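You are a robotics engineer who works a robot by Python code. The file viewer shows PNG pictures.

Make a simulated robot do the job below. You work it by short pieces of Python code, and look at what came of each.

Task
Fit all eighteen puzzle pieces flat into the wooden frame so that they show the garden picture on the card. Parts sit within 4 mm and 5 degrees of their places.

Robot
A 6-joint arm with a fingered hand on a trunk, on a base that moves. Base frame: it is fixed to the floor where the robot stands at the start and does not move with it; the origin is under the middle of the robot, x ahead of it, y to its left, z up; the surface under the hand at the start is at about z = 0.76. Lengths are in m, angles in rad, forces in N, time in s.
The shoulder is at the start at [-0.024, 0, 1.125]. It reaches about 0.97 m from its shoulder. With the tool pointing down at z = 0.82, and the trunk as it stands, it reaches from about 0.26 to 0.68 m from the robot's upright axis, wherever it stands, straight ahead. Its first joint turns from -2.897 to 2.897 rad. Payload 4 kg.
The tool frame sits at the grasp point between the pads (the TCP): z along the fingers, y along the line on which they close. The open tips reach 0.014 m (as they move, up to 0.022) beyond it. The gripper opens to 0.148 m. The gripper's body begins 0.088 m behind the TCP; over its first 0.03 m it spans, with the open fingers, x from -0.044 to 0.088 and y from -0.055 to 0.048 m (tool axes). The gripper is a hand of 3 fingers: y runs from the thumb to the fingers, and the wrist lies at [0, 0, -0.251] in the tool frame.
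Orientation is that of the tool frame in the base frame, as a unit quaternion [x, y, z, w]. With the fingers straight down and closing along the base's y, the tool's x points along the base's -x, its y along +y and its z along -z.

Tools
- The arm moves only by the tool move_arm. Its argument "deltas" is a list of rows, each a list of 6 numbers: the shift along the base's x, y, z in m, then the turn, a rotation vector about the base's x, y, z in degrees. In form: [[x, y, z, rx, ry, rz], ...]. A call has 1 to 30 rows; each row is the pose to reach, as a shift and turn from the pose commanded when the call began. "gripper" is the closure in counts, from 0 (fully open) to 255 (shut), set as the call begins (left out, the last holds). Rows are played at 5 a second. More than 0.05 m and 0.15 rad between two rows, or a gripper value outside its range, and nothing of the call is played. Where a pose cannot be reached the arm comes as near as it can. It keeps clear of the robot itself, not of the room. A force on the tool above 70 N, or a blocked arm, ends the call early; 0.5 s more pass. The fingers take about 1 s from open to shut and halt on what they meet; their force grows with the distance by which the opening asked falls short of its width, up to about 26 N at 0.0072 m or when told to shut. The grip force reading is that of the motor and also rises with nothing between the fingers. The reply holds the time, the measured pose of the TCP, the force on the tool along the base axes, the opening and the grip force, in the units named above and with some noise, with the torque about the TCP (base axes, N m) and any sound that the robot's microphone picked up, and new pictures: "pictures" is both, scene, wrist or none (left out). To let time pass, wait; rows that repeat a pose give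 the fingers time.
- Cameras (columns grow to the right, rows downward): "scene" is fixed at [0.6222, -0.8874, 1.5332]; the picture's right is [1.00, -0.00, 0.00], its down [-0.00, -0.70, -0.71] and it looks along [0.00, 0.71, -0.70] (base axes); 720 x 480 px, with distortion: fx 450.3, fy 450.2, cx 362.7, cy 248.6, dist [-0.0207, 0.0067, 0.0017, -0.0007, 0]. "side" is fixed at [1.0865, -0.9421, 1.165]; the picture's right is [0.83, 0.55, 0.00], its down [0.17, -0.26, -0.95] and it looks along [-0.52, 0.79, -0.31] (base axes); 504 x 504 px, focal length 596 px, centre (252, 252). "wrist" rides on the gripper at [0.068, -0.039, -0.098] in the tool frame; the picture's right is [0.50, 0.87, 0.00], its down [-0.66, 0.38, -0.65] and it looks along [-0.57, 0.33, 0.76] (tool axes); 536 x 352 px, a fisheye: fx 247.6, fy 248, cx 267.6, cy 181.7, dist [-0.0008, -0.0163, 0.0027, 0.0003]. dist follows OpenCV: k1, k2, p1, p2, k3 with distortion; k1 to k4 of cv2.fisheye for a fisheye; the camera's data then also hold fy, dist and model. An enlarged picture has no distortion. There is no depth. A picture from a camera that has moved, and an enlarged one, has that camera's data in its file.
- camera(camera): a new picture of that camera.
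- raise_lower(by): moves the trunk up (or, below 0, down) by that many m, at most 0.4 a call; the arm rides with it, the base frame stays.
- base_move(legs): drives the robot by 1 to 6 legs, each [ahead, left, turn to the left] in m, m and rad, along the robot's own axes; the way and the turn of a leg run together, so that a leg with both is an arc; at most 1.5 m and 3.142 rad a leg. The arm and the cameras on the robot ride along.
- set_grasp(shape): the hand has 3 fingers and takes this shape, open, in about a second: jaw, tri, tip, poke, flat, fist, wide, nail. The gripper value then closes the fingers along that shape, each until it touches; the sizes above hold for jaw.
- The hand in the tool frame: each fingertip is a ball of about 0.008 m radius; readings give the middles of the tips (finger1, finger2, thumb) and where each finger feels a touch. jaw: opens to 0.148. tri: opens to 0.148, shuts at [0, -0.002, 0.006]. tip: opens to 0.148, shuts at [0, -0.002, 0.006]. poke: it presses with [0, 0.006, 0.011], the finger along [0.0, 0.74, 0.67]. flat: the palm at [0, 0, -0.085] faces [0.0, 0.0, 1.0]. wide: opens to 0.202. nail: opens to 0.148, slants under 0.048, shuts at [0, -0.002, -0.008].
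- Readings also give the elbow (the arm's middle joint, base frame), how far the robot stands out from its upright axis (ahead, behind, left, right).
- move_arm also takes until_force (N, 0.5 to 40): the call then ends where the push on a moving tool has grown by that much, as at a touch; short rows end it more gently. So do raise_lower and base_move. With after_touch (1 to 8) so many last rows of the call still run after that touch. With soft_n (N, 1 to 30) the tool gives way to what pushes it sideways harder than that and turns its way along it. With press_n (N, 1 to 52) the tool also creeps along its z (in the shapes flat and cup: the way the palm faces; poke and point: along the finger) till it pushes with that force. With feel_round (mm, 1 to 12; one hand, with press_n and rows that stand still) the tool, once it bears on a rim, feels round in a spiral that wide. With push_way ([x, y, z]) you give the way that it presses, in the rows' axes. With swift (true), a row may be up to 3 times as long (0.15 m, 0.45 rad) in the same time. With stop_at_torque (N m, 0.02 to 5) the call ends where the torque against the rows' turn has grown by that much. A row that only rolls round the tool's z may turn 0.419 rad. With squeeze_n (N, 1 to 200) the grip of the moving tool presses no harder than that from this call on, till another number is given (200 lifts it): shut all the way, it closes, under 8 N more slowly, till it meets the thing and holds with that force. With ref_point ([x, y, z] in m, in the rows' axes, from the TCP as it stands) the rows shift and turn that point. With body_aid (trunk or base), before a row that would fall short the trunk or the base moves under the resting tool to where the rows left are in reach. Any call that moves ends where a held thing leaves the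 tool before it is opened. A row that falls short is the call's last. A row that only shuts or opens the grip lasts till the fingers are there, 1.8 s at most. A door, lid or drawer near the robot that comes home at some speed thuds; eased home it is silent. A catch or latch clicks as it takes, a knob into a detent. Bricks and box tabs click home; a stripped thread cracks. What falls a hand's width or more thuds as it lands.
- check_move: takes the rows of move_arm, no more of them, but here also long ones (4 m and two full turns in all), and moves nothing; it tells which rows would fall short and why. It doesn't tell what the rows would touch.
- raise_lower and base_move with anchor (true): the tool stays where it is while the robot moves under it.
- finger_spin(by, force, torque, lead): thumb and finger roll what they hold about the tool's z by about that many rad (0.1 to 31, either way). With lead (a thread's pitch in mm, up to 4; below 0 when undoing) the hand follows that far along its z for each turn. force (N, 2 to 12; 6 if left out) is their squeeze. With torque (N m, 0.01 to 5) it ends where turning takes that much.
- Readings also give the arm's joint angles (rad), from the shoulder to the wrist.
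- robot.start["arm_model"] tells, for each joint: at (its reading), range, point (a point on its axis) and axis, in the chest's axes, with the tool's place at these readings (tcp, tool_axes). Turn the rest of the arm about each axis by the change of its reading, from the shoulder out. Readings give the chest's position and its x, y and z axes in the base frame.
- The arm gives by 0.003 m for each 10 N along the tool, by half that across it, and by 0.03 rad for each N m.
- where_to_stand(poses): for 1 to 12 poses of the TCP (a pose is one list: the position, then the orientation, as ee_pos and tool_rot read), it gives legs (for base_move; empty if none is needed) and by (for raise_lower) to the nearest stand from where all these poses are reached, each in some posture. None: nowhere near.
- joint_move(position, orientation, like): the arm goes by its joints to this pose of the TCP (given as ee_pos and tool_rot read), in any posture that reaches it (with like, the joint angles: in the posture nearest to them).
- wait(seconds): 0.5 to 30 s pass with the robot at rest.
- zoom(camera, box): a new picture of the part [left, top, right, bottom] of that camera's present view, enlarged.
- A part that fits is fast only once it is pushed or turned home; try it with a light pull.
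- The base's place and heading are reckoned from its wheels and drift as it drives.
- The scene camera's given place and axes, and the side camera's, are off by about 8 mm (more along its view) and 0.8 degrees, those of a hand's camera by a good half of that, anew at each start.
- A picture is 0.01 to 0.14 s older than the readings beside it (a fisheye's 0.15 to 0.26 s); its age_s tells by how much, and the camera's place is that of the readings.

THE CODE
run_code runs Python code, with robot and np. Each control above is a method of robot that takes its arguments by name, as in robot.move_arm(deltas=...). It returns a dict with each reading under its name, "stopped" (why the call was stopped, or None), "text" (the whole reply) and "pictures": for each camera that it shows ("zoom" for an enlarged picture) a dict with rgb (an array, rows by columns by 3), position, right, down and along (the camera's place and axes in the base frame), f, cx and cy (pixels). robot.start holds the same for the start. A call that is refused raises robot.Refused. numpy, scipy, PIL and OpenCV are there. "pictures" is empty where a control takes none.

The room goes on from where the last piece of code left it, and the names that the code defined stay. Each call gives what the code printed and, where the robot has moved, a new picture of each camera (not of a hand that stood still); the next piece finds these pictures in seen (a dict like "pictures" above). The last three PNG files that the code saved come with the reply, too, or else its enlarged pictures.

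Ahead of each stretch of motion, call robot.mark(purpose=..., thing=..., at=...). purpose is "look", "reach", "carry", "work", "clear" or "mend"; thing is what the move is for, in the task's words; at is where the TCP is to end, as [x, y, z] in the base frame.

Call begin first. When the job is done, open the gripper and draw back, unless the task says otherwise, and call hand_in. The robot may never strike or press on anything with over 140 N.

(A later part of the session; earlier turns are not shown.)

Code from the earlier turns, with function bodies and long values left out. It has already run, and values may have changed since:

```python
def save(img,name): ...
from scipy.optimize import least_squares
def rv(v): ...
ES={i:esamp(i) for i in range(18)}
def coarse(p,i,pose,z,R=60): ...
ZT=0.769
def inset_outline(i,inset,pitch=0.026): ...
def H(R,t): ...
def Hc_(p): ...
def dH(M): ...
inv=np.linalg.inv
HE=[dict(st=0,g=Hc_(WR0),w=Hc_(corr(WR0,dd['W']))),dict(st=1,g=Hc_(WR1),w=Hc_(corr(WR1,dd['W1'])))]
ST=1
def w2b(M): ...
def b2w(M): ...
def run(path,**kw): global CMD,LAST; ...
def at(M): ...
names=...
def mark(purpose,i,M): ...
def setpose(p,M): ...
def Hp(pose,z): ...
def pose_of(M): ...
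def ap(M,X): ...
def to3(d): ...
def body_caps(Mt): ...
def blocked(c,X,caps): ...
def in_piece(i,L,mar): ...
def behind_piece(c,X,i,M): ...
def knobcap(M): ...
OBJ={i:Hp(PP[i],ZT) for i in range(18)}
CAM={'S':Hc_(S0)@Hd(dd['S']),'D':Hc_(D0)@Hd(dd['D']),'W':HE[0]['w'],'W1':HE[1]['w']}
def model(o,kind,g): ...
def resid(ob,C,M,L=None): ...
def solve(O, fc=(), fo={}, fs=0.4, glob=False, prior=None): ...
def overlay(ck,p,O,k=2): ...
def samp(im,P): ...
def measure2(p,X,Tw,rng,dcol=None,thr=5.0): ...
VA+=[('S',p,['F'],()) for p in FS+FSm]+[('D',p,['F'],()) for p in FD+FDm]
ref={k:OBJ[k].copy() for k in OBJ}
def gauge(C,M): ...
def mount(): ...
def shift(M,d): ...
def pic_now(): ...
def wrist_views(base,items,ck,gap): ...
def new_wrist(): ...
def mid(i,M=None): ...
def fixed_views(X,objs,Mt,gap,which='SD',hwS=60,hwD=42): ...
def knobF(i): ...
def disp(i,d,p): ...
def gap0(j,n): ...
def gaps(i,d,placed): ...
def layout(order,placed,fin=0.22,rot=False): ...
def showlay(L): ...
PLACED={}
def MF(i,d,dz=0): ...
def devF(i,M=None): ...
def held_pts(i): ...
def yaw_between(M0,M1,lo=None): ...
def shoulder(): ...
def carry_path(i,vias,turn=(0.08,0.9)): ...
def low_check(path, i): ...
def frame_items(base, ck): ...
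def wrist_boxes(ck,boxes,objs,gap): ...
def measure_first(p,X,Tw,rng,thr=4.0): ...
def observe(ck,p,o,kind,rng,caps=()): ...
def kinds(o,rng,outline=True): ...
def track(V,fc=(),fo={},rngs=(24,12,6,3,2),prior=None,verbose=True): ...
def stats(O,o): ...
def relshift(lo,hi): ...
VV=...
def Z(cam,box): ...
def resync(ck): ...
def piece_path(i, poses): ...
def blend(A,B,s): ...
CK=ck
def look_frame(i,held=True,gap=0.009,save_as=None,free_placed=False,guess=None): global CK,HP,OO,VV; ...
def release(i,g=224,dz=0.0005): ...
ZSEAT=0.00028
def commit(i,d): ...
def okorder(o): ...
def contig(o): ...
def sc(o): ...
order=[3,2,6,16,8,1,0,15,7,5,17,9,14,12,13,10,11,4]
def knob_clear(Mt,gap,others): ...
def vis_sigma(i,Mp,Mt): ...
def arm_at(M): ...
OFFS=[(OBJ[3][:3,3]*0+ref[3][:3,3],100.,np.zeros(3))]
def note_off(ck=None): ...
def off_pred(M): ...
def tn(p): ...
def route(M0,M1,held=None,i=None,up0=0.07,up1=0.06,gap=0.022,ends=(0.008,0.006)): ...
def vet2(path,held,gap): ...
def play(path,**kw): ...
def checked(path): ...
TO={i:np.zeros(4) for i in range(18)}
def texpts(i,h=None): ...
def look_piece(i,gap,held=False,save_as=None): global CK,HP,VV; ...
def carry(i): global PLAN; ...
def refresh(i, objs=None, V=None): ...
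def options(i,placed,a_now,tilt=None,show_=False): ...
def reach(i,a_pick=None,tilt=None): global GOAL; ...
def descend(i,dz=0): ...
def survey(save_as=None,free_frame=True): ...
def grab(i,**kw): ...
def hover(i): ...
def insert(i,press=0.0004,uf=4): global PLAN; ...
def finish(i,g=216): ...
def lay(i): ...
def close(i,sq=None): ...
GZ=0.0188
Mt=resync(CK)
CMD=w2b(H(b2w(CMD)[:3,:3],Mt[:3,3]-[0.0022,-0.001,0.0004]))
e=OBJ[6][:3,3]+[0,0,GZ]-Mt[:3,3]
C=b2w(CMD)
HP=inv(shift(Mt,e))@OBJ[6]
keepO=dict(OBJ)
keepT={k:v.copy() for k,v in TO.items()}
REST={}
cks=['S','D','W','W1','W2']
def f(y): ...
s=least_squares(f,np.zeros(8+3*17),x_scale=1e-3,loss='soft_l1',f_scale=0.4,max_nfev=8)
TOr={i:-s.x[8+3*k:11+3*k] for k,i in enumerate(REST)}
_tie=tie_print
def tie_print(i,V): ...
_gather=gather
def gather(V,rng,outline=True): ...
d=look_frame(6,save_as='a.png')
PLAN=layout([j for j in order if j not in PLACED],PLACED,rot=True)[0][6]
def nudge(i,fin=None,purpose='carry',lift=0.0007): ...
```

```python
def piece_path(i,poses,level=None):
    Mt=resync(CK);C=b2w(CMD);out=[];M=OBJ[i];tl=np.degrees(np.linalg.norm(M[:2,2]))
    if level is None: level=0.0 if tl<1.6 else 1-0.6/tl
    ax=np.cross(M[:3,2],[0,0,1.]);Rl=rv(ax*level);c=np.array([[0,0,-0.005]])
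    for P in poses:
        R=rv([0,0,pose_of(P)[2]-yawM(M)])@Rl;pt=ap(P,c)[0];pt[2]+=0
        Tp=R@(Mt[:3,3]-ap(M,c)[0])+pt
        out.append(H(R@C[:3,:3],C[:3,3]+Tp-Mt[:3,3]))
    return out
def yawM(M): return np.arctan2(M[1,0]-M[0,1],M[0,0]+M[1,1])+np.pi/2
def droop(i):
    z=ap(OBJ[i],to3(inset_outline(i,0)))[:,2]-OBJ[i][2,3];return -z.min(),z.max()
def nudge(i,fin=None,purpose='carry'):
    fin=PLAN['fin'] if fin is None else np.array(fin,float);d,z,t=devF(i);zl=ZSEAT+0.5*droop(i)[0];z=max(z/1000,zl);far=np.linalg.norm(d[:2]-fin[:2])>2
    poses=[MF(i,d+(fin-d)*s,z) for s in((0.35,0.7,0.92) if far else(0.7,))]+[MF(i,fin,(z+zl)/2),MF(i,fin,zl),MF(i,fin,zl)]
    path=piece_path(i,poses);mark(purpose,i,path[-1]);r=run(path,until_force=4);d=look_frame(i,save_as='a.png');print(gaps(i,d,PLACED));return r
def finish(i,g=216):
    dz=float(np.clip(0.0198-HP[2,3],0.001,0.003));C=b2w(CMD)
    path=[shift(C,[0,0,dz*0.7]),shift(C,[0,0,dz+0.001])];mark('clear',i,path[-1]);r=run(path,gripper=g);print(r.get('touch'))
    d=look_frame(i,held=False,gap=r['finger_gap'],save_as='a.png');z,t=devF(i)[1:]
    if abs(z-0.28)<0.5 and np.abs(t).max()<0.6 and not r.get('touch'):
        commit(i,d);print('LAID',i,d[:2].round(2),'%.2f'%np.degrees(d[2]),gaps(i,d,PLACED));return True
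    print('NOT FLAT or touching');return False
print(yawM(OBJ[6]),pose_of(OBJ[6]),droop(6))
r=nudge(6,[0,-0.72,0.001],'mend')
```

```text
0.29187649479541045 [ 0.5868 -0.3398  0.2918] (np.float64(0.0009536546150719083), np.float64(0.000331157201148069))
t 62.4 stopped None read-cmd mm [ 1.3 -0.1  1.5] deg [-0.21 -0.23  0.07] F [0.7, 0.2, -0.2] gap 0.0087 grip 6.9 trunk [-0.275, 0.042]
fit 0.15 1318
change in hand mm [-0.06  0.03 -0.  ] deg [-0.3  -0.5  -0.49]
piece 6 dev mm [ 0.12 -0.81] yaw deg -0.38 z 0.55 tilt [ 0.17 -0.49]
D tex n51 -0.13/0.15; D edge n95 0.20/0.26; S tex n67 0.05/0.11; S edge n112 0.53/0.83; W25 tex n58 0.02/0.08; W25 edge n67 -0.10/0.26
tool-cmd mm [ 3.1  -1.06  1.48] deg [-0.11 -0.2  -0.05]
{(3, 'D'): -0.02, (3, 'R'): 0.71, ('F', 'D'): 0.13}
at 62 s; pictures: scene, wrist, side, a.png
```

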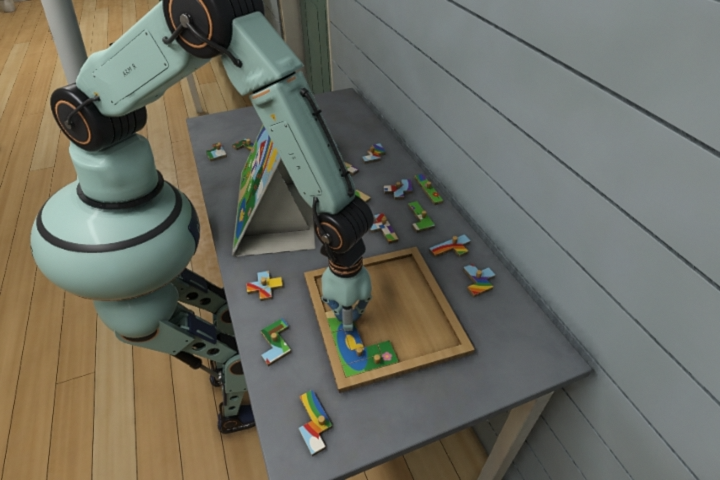

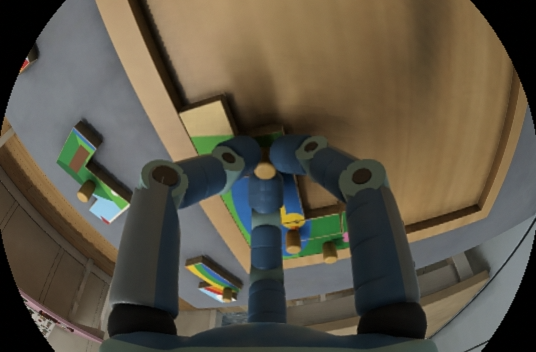

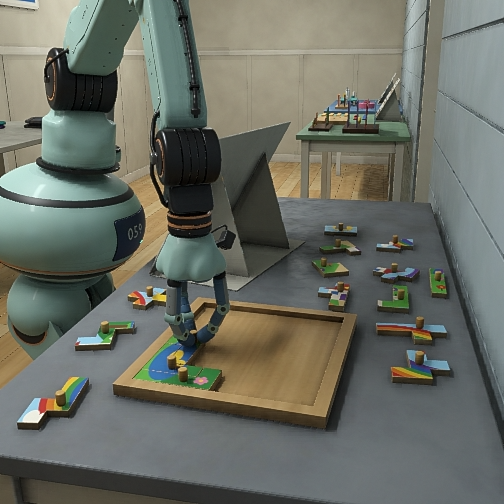

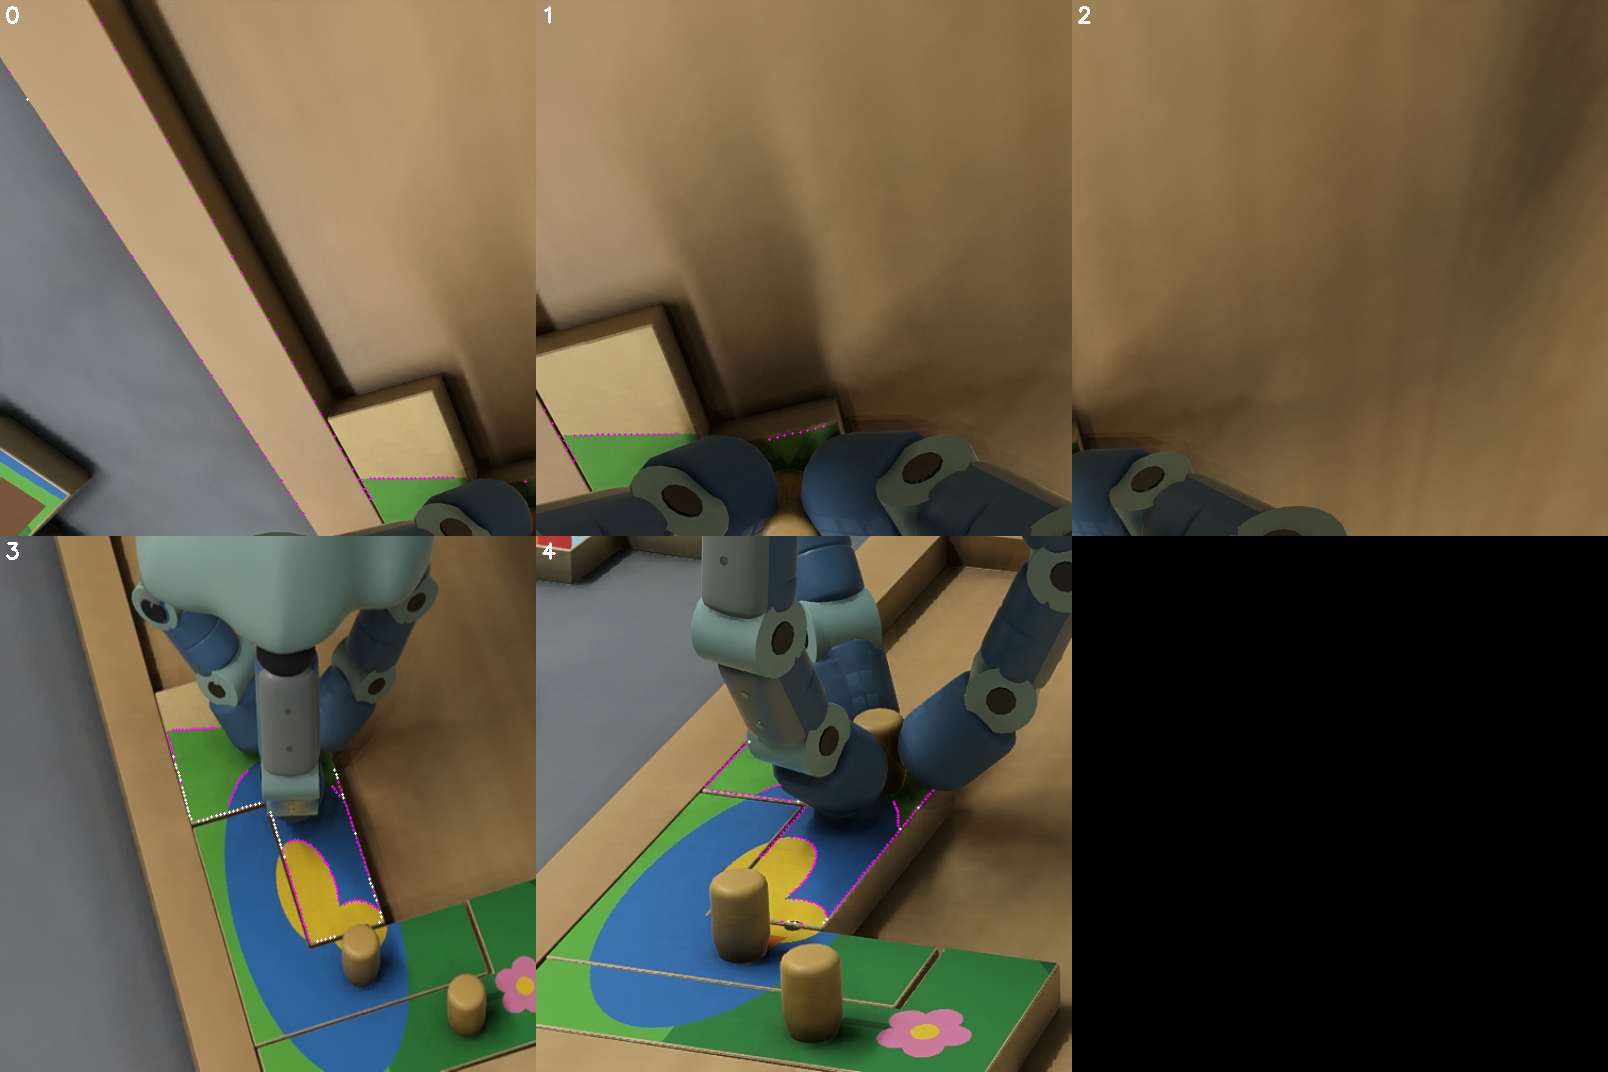

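```python
if finish(6):
    grab(16);survey()
```

```text
t 63.8 stopped None read-cmd mm [-0.9 -0.2  0.8] deg [-0.21 -0.23  0.07] F [-1.0, -0.3, -0.3] gap 0.0225 grip 0.1 trunk [-0.275, 0.042]
None
fit 0.16 1404
piece 6 dev mm [ 0.07 -0.84] yaw deg -0.16 z 0.29 tilt [ 0.05 -0.06]
D tex n46 -0.13/0.14; D edge n86 0.32/0.35; S tex n62 0.03/0.10; S edge n104 0.44/0.84; W26 tex n25 0.02/0.08; W26 edge n85 0.11/0.38
tool-cmd mm [ 2.87 -1.39  0.15] deg [-0.13 -0.22 -0.06]
LAID 6 [ 0.07 -0.84] -0.16 {(3, 'D'): 0.2, (3, 'R'): 0.81, ('F', 'D'): 0.15}
16 [  1.31 130.   330.25   0.08  24.92   0.2    0.46   1.13  -1.1   86.31 143.2 ]
route rows 17 easel 0.182 wall 0.353 turn -101
t 67.5 stopped None read-cmd mm [-0.3  0.1  0.1] deg [-0.18  0.18 -0.05] F [-0.6, 0.1, -0.3] gap 0.0225 grip 0.1 trunk [-0.275, 0.042]
knob in tool mm [ 1.22  2.05 45.97] | W27 tex n7 0.23/1.12; W27 edge n85 -0.05/0.39 | tool-cmd [ 1.9 -0.2  5.7]
down by picture -27.2 by model -22.0
t 68.9 stopped None read-cmd mm [-0.8 -0.2  2.3] deg [-0.18  0.18 -0.05] F [0.3, 0.5, 0.3] gap 0.0225 grip 0.1 trunk [-0.275, 0.042]
t 70.0 stopped None read-cmd mm [-0.6 -0.2  2.5] deg [-0.32  0.11 -0.05] F [0.3, 0.3, 2.1] gap 0.008 grip 7.2 trunk [-0.275, 0.042]
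[[0.0036, 0.0037, 0.0063], [-0.0062, 0.0041, 0.0073], [-0.0043, -0.0113, 0.0125]] [[0.0107, 0.0057, 0.0056], [-0.0106, 0.007, 0.0061], [-0.0004, -0.0122, 0.0057]]
moved by the grip mm [-0.49  1.62 -0.13] deg [ 0.01 -0.    0.46]
knob in tool mm [-1.05 -0.81 16.32] | D tex n120 0.01/0.10; D edge n115 0.34/0.42; S tex n64 0.03/0.05; S edge n80 -0.19/0.41; W28 tex n76 0.33/0.52; W28 edge n77 0.54/0.59 | tool-cmd [ 1.5 -2.6  1.1]
frame moved [-0.05 -0.02 -0.03]
  3: 0.40 -0.67 0.18°  ;  2: 0.10 -0.03 0.42°  ;  6: 0.08 -0.87 -0.16°  ;
at 70 s; pictures: scene, wrist, side, a.png, b.png
```

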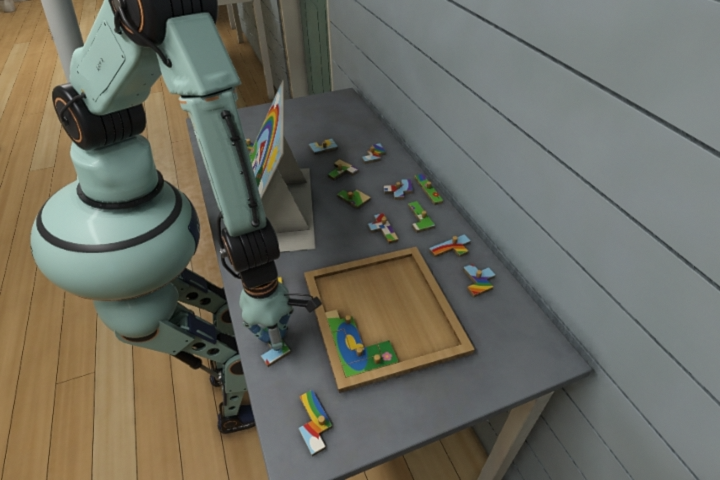

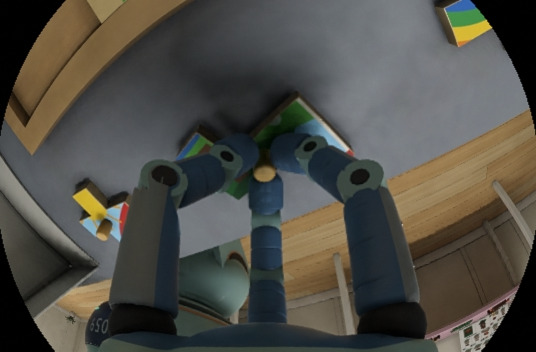

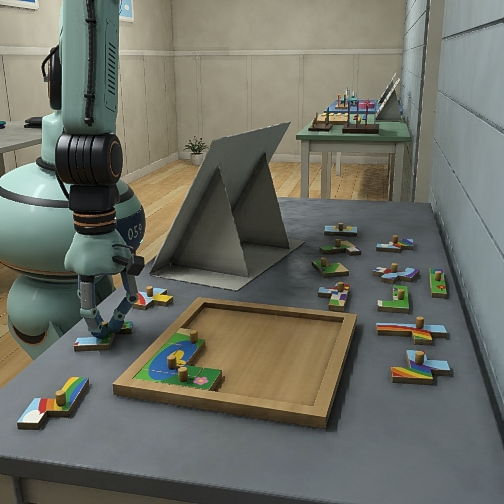

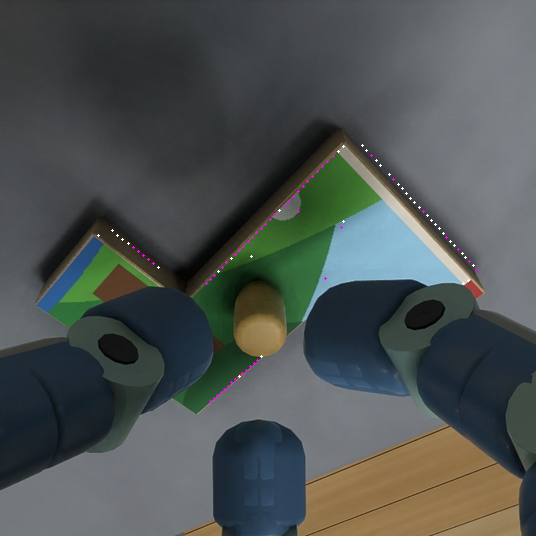

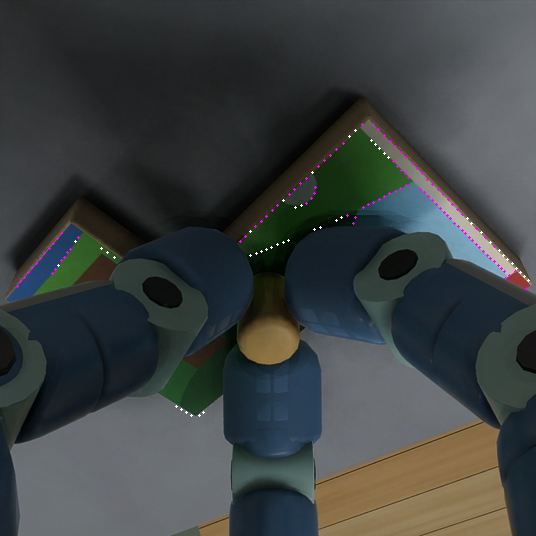

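```python
def quality(O,i,ck):
    X=[x for x in O if x['o']==i and x['ck']==ck and x['kind']=='tex']
    if not X:return 0,0
    return sum((np.abs(resid(x,CAM[ck],OBJ[i]))<0.7).sum() for x in X),sum(x['tot'] for x in X)
def look_piece(i,gap,held=False,save_as=None):
    global CK,HP,VV
    base,ck=new_wrist();CK=ck;C=b2w(CMD);Tm=CAM[ck]@inv(mount());CAM[ck][:3,3]+=C[:3,3]+off_pred(C)-Tm[:3,3];C0_=CAM[ck].copy()
    others=[j for j in range(18) if j!=i and np.linalg.norm(OBJ[j][:2,3]-OBJ[i][:2,3])<0.21]
    others=sorted(others,key=lambda j:np.linalg.norm(OBJ[j][:2,3]-OBJ[i][:2,3]))[:5]
    V=wrist_views(base,[([i],mid(i),85)]+[([j],mid(j),50) for j in others],ck,gap)
    o0={j:OBJ[j].copy() for j in others}
    pr=lambda C,M:np.r_[dH(inv(C0_)@C[ck])[3:]/0.004*0.5,(C[ck][:3,3]-C0_[:3,3])/0.003]
    if held:
        VF=fixed_views(mid(i),[i],C0_@inv(mount()),gap);old=OBJ[i].copy()
        track(VF,fo={i:[0,1,5]},rngs=(10,6,3),verbose=False)
    x,mv=coarse(setpose(V[0][1],CAM[ck]),i,pose_of(OBJ[i]),ZT,R=30);best=None
    for k,st in enumerate([np.zeros(3),np.r_[OBJ[i][:2,3]-x[:2],0],[0,0,0.002],[0.002,0,0.001],[-0.002,0,0.001],[0,0.002,0.001],[0,-0.002,0.001]]):
        CAM[ck]=shift(C0_,st)
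        for rng in(20,12,7): solve(gather(V[:1],rng,outline=False),fc=[ck],fs=rng/5,prior=lambda C,M:pr(C,M)*[5,5,5,1,1,1])
        O=track(V,fc=[ck],rngs=(10,4,2.5),prior=pr,verbose=False);n,tot=quality(O,i,ck)
        if best is None or n>best[0]:best=(n,tot,CAM[ck].copy())
        if n>0.7*tot and n>15:break
    CAM[ck]=best[2];good=best[0]>0.6*best[1] and best[0]>12
    if held:
        V+=VF;O=track(V,fc=[ck],fo={i:range(6)},rngs=(6,4,2.5),prior=pr,verbose=False);d=dH(inv(old)@OBJ[i]);print('moved by the grip mm',(d[:3]*1000).round(2),'deg',np.degrees(d[3:]).round(2))
    else:
        tie_print(i,V);O=track(V,fc=[ck],rngs=(2,),prior=pr,verbose=False)
    Mt=resync(ck);hp=inv(Mt)@OBJ[i];print('knob in tool mm',(hp[:3,3]*1000).round(2),'|',best[:2],stats(O,i),'| tool-cmd',((Mt[:3,3]-b2w(CMD)[:3,3])*1000).round(1))
    if held:HP=hp
    HE.append(dict(st=ST,g=Hc_(base),w=CAM[ck].copy(),cmd=CMD.copy()));VV=V
    if save_as: save(overlay(ck,V[0][1],O,1),save_as)
    if not good and not held: raise Exception('poor fit')
    return hp
OFFS.pop();HE.pop();HE.pop();hp=look_piece(16,0.009,held=True,save_as='b.png');note_off();print(np.array([np.r_[p,a,e*1000] for p,a,e in OFFS]))
```

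```text
moved by the grip mm [-0.01 -0.    0.  ] deg [-0.05  0.03 -0.01]
knob in tool mm [-1.03 -0.83 16.32] | (np.int64(44), 62) D tex n118 0.03/0.10; D edge n116 0.30/0.38; S tex n64 0.00/0.05; S edge n79 -0.21/0.45; W29 tex n61 0.32/0.41; W29 edge n68 0.73/0.73 | tool-cmd [ 1.4 -2.7  1.1]
[[  0.5467   0.4448   0.769  100.       0.       0.       0.    ]
 [  0.6098  -0.415    0.7945 184.       1.8     -2.       0.5   ]
 [  0.3894   0.4246   0.7853 270.2927  -1.095   -1.0639   0.5248]
 [  0.6442  -0.4323   0.8063  31.402    2.9814  -1.6948  -0.068 ]
 [  0.6998   0.2392   0.7874 161.899    0.0086   0.2354   0.2097]
 [  0.5852  -0.3374   0.8084  70.4664   1.901   -1.4559   0.3941]
 [  0.441   -0.3781   0.7852 330.2723   1.432   -2.6519   1.0685]]
at 70 s; pictures: b.png
```

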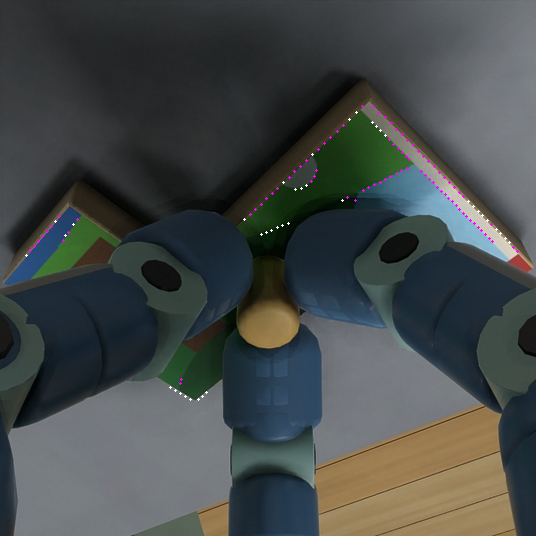

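```python
hover(16)
```

```text
plan {'fin': array([ 0.0415, -0.0228, -0.    ]), 'ins': array([-1.1205, -0.0228, -0.    ]), 'c': np.float64(1.5)}
route rows 24 easel 0.172 wall 0.309 turn 159
over knobs 0.043
t 75.5 stopped None read-cmd mm [0.3 0.2 1.4] deg [ 0.18 -0.09  0.04] F [-0.5, -0.5, -0.4] gap 0.0075 grip 6.5 trunk [-0.275, 0.042]
fit 0.16 2179
change in hand mm [-0.39  1.53 -0.46] deg [ 1.98  0.93 -0.44]
piece 16 dev mm [-2.15  2.3 ] yaw deg -0.43 z 13.98 tilt [ 1.08 -2.08]
D tex n128 -0.04/0.10; D edge n125 0.07/0.27; S tex n99 0.13/0.13; S edge n83 0.45/0.45; W30 tex n109 0.08/0.12; W30 edge n131 0.39/0.40
tool-cmd mm [ 2.53 -0.61  1.19] deg [ 0.18 -0.06  0.01]
{(2, 'R'): 2.44, (3, 'R'): 3.1, (6, 'D'): 3.63}
at 76 s; pictures: scene, wrist, side, a.png
```

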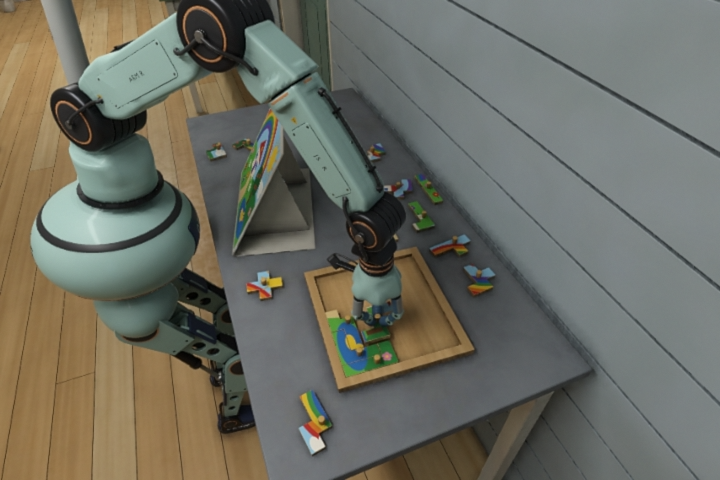

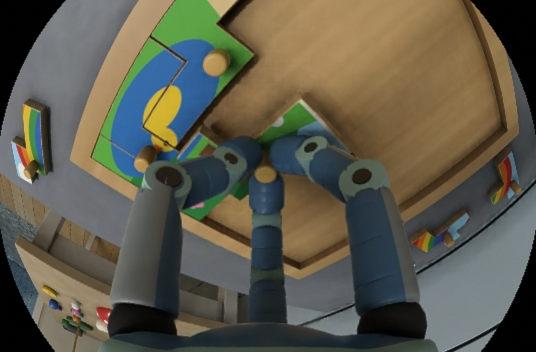

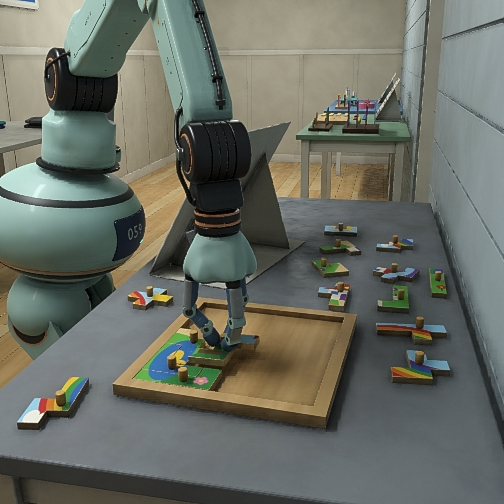

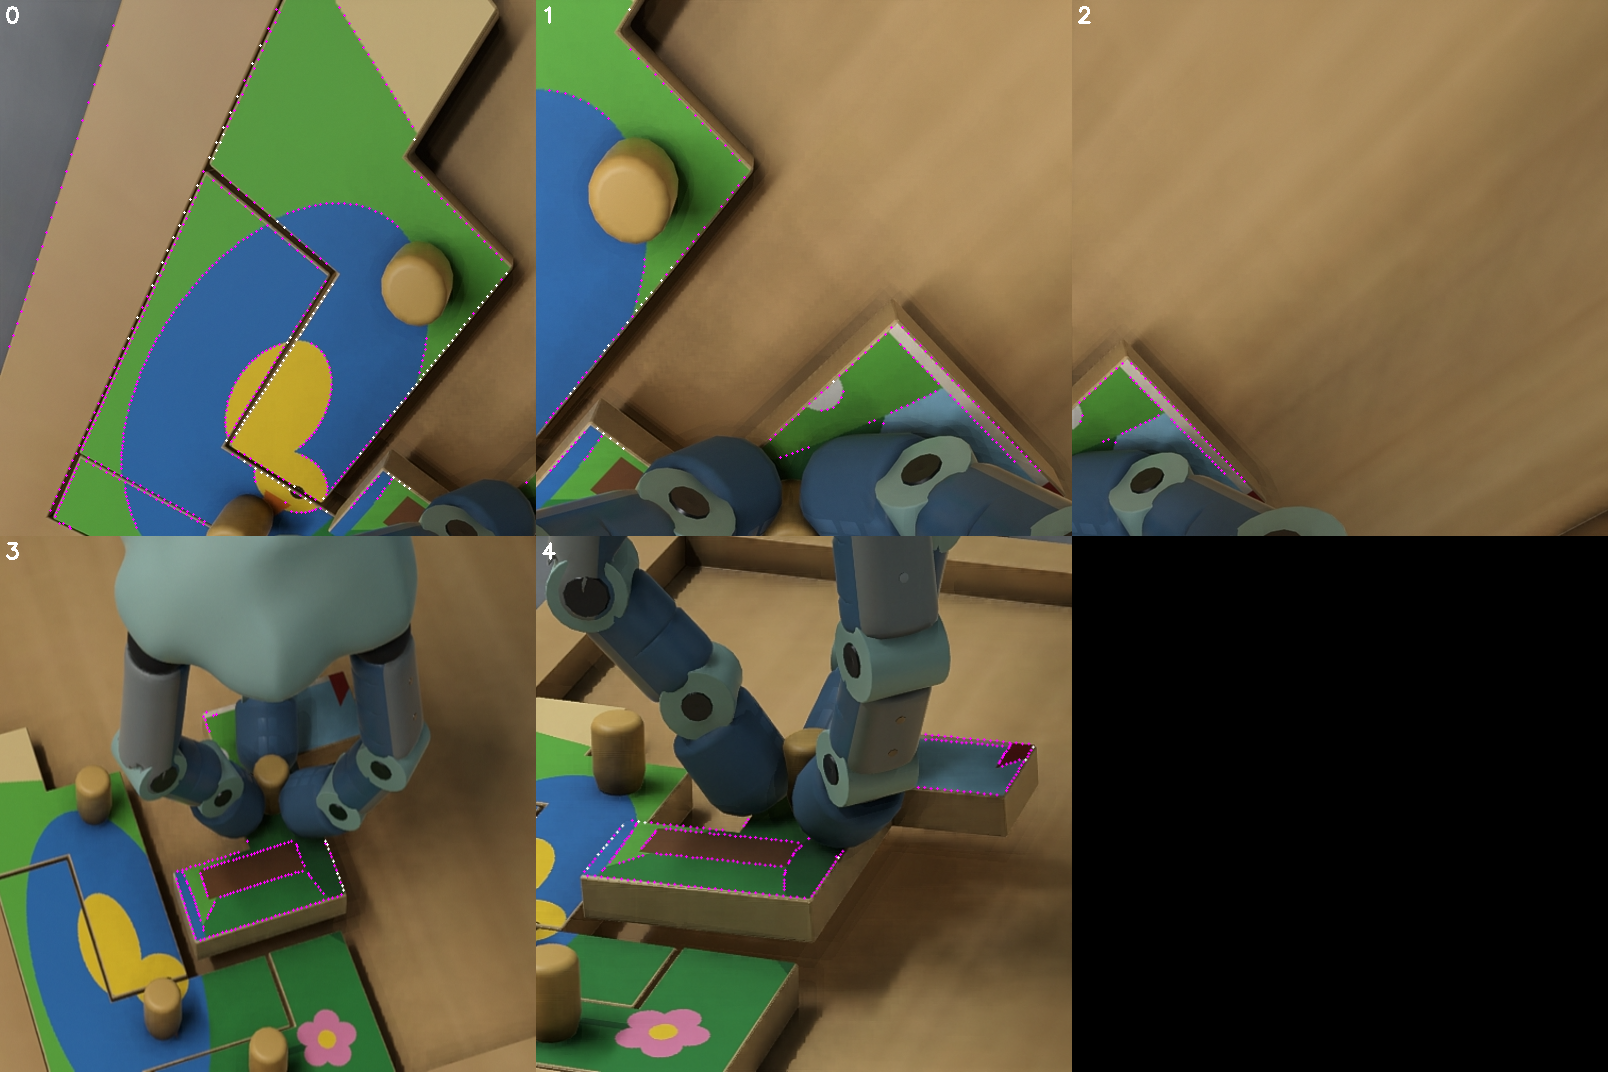

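```python
def replan(i):
    global PLAN
    PLAN=layout([j for j in order if j not in PLACED],PLACED,rot=True)[0][i];return PLAN
def corner_err(i,d,goal):
    return max(np.linalg.norm(disp(i,d-goal,knobF(i)+p[:2]*1000)) for p in to3(inset_outline(i,0)))
def droop_after(i):
    tl=np.degrees(np.linalg.norm(OBJ[i][:2,2]));return droop(i)[0]*(1 if tl<1.6 else 0.6/tl)
def align(i):
    ins=PLAN['ins'];d,z,t=devF(i);zl=0.0103+ZSEAT+droop_after(i)+0.0009
    path=piece_path(i,[MF(i,d+(ins-d)*0.7,(z/1000+zl)/2+0.0002),MF(i,ins,zl),MF(i,ins,zl),MF(i,ins,zl)]);mark('carry',i,path[-1]);r=run(path,until_force=4)
    d=look_frame(i,save_as='a.png');print('aligned',gaps(i,d,PLACED));return r
def lower(i):
    ins,fin=PLAN['ins'],PLAN['fin'];d,z,t=devF(i);dr=droop_after(i);ze=0.0106+dr;z0=z/1000;zl=ZSEAT+dr+0.0005
    er=corner_err(i,d,ins);poses=[]
    if er>2: poses.append(MF(i,d+(ins-d)*0.55,z0))
    if er>0.45: poses.append(MF(i,ins,max(z0-0.0006,ze+0.0008)))
    poses+=[MF(i,ins,ze+0.0003),MF(i,ins,ze-0.0014),MF(i,ins,0.0066),MF(i,ins*0.55+fin*0.45,0.004),MF(i,fin,zl+0.0006),MF(i,fin,zl),MF(i,fin,zl)]
    path=piece_path(i,poses)
    if er>2:
        C=b2w(CMD);path[0]=H(blend(C,path[0],0.55)[:3,:3],path[0][:3,3])
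    mark('carry',i,path[-1]);r=run(path,until_force=3.5);d=look_frame(i,save_as='a.png');print('lowered',gaps(i,d,PLACED));return r
def seat(i,fin=None,purpose='carry'):
    fin=PLAN['fin'] if fin is None else np.array(fin,float);d,z,t=devF(i);zl=ZSEAT+0.4*droop(i)[0]+0.0001;z=max(z/1000,zl)
    er=corner_err(i,d,fin)
    if er<0.2 and z-zl<0.0007: print('already seated');return None
    if er<0.15:fin=d
    poses=([MF(i,fin,z)] if er>0.15 else [])+[MF(i,fin,zl),MF(i,fin,zl)]
    path=piece_path(i,poses,level=0);mark(purpose,i,path[-1]);r=run(path,until_force=4);d=look_frame(i,save_as='a.png');print('seated',gaps(i,d,PLACED));return r
def lay(i):
    replan(i);print('plan',PLAN,gaps(i,PLAN['ins'],PLACED));d,z,t=devF(i)
    tl=np.linalg.norm(t);er=corner_err(i,d,PLAN['ins'])
    for k in range(2):
        if PLAN['c']<1.15 and (er>PLAN['c']*(0.9 if k==0 else 1.2) or tl>1.6):
            r=align(i);d,z,t=devF(i);tl=np.linalg.norm(t);er=corner_err(i,d,PLAN['ins'])
            if r['stopped']: print('HOLD after align');return
    r=lower(i);d,z,t=devF(i)
    if r['stopped'] or z>3 or np.linalg.norm(t)>2.2: print('HOLD after lower');return
    r=seat(i);d,z,t=devF(i)
    if (r and r['stopped']) or z>1.3 or corner_err(i,d,PLAN['fin'])>0.6: print('HOLD after seat');return
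    return finish(i)
ok=lay(16)
```

```text
plan {'fin': array([ 0.0415, -0.0228, -0.    ]), 'ins': array([-1.1205, -0.0228, -0.    ]), 'c': np.float64(1.5)} {(2, 'R'): 1.5, (3, 'R'): 1.97, (6, 'D'): 1.52}
t 77.9 stopped None read-cmd mm [ 1.7 -0.5  0.7] deg [ 0.05 -0.03 -0.34] F [0.0, 0.1, -0.3] gap 0.0079 grip 7.1 trunk [-0.275, 0.042]
fit 0.2 2212
change in hand mm [ 0.04  0.33 -0.68] deg [-0.2   0.71 -1.12]
piece 16 dev mm [0.47 0.22] yaw deg -1.53 z 1.47 tilt [ 0.95 -0.25]
D tex n128 -0.11/0.16; D edge n126 0.30/0.39; S tex n106 0.37/0.40; S edge n86 0.67/0.68; W31 tex n105 -0.02/0.19; W31 edge n126 0.34/0.39
tool-cmd mm [ 2.62 -0.94  2.01] deg [ 0.12  0.02 -0.41]
lowered {(2, 'R'): -0.43, (3, 'R'): 0.73, (6, 'D'): 0.81}
t 79.0 stopped None read-cmd mm [ 0.5 -1.7  1.3] deg [ 0.05 -0.02  0.08] F [-0.4, 0.0, -0.4] gap 0.0078 grip 7.0 trunk [-0.275, 0.042]
fit 0.19 2223
change in hand mm [-0.09  0.03  0.01] deg [-0.22 -0.83  0.88]
piece 16 dev mm [-0.05 -0.59] yaw deg 1.19 z 0.35 tilt [ 0.12 -0.01]
D tex n124 -0.12/0.17; D edge n123 0.31/0.45; S tex n103 0.14/0.17; S edge n88 0.57/0.60; W32 tex n112 -0.06/0.23; W32 edge n125 0.22/0.32
tool-cmd mm [ 2.04 -1.04  1.65] deg [ 0.11  0.01 -0.09]
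seated {(2, 'R'): 0.35, (3, 'R'): 0.17, (6, 'D'): 1.23}
HOLD after seat
at 79 s; pictures: scene, wrist, side, a.png
```

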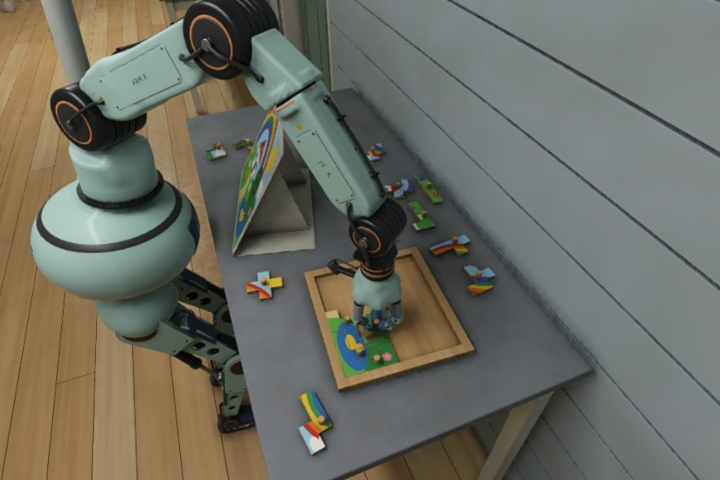

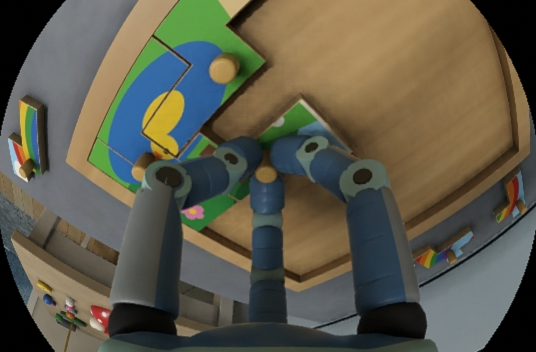

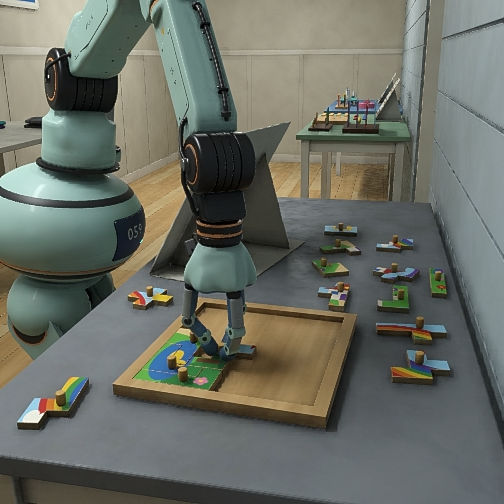

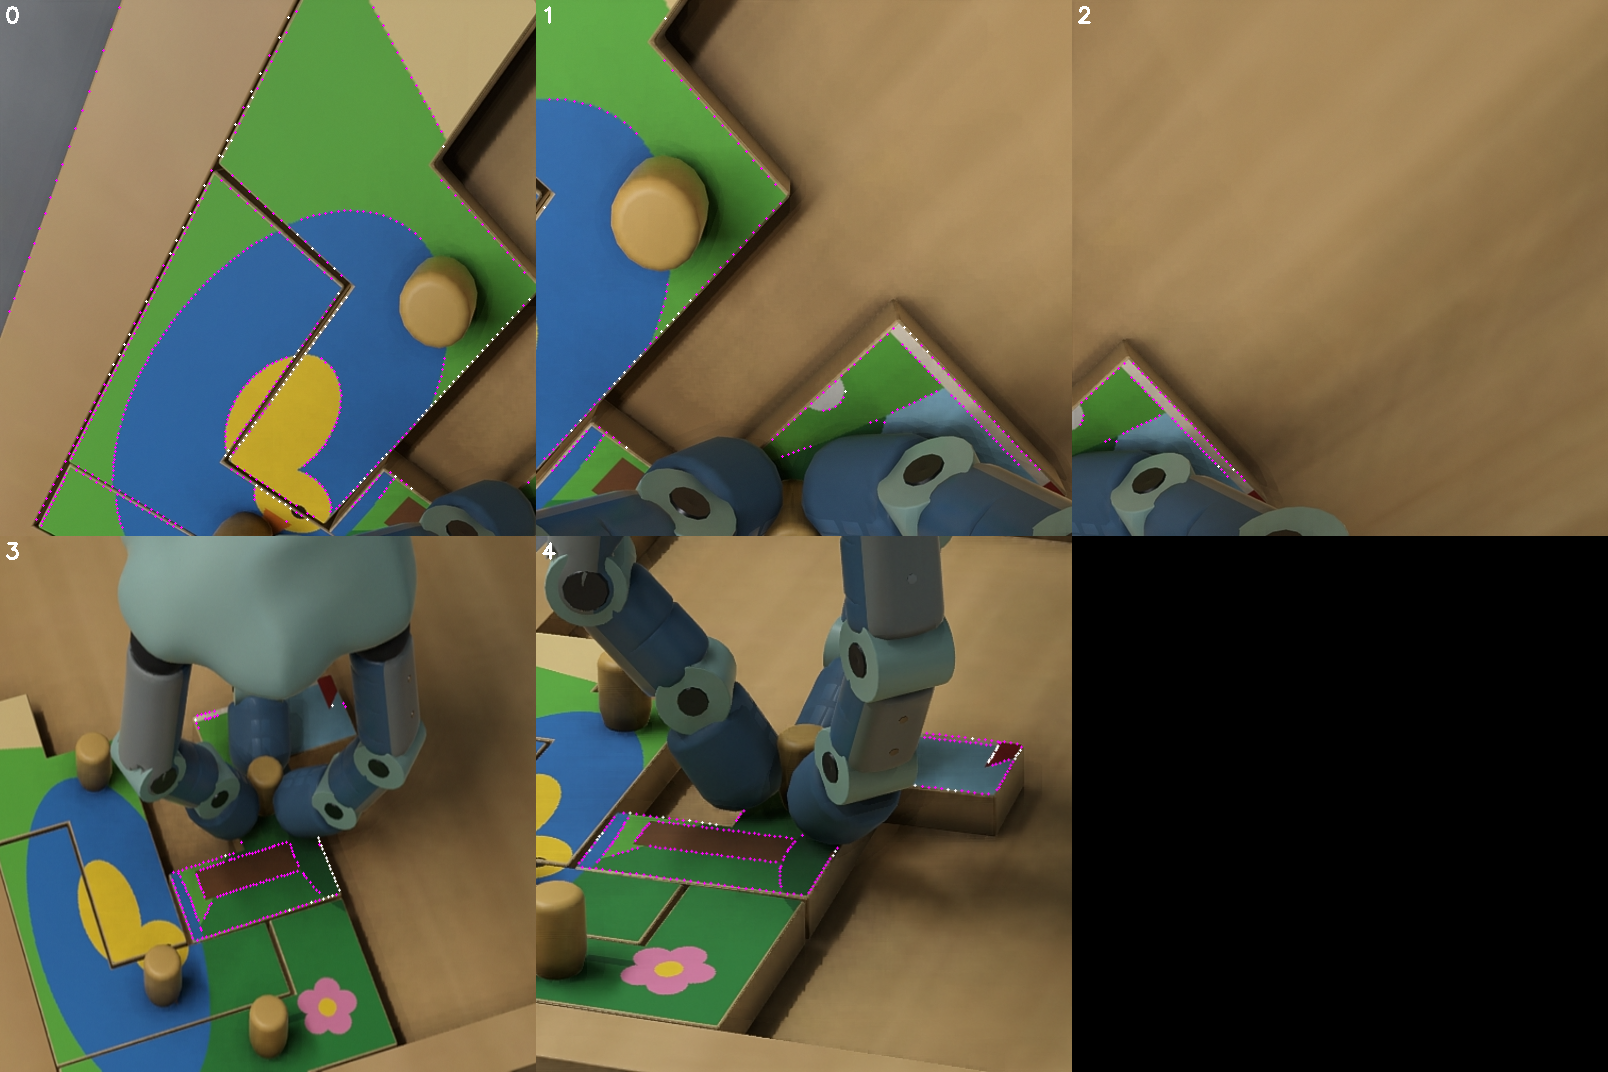

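```python
survey();replan(16);print(PLAN)
def seat(i,fin=None,purpose='carry',tol=0.22):
    fin=PLAN['fin'] if fin is None else np.array(fin,float);d,z,t=devF(i);dr=droop(i)[0];zl=ZSEAT+0.5*dr+0.0001;z=z/1000
    er=corner_err(i,d,fin)
    if er<tol and z-zl<0.0006: print('already seated');return None
    poses=[]
    if er>=tol:
        zf=max(z,ZSEAT+dr+0.0012)
        if zf-z>0.0005:poses.append(MF(i,d,zf))
        poses+=[MF(i,fin,zf),MF(i,fin,zf-0.0002)]
    else: fin=d
    poses+=[MF(i,fin,zl),MF(i,fin,zl)]
    path=piece_path(i,poses,level=0);mark(purpose,i,path[-1]);r=run(path,until_force=4);d=look_frame(i,save_as='a.png');print('seated',gaps(i,d,PLACED));return r
def lower(i):
    ins,fin=PLAN['ins'],PLAN['fin'];d,z,t=devF(i);dr=droop_after(i);ze=0.0106+dr;z0=z/1000;zl=ZSEAT+dr+0.002
    er=corner_err(i,d,ins);poses=[]
    if er>2: poses.append(MF(i,d+(ins-d)*0.55,z0))
    if er>0.45: poses.append(MF(i,ins,max(z0-0.0006,ze+0.0008)))
    poses+=[MF(i,ins,ze+0.0003),MF(i,ins,ze-0.0014),MF(i,ins*0.7+fin*0.3,ze-0.004),MF(i,fin,zl+0.0012),MF(i,fin,zl),MF(i,fin,zl),MF(i,fin,zl)]
    path=piece_path(i,poses)
    if er>2:
        C=b2w(CMD);path[0]=H(blend(C,path[0],0.55)[:3,:3],path[0][:3,3])
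    mark('carry',i,path[-1]);r=run(path,until_force=3.5);d=look_frame(i,save_as='a.png');print('lowered',gaps(i,d,PLACED));return r
r=seat(16)
```

```text
frame moved [-0.03 -0.04  0.21]
  3: 0.41 -0.65 0.16°  ;  2: 0.41 -0.05 0.09° change [ 0.3  -0.02 -0.33] ;  6: 0.09 -0.85 -0.20°  ;
{'fin': array([ 0.0477, -0.0228, -0.    ]), 'ins': array([-0.6397, -0.0228, -0.    ]), 'c': np.float64(1.5)}
t 80.2 stopped None read-cmd mm [ 0.2 -0.3  1.3] deg [ 0.05 -0.02  0.19] F [0.3, 0.0, -0.9] gap 0.0078 grip 6.7 trunk [-0.275, 0.042]
fit 0.18 2220
change in hand mm [ 0.    0.05 -0.13] deg [-0.01  0.1   0.14]
piece 16 dev mm [0.24 0.44] yaw deg 0.30 z 0.43 tilt [ 0.21 -0.01]
D tex n126 -0.12/0.19; D edge n125 0.28/0.45; S tex n104 0.20/0.23; S edge n86 0.60/0.63; W33 tex n112 -0.05/0.25; W33 edge n126 0.26/0.28
tool-cmd mm [ 2.49 -1.09  1.78] deg [0.11 0.01 0.07]
seated {(2, 'R'): 0.64, (3, 'R'): 0.49, (6, 'D'): 2.05}
at 80 s; pictures: scene, wrist, side, a.png
```

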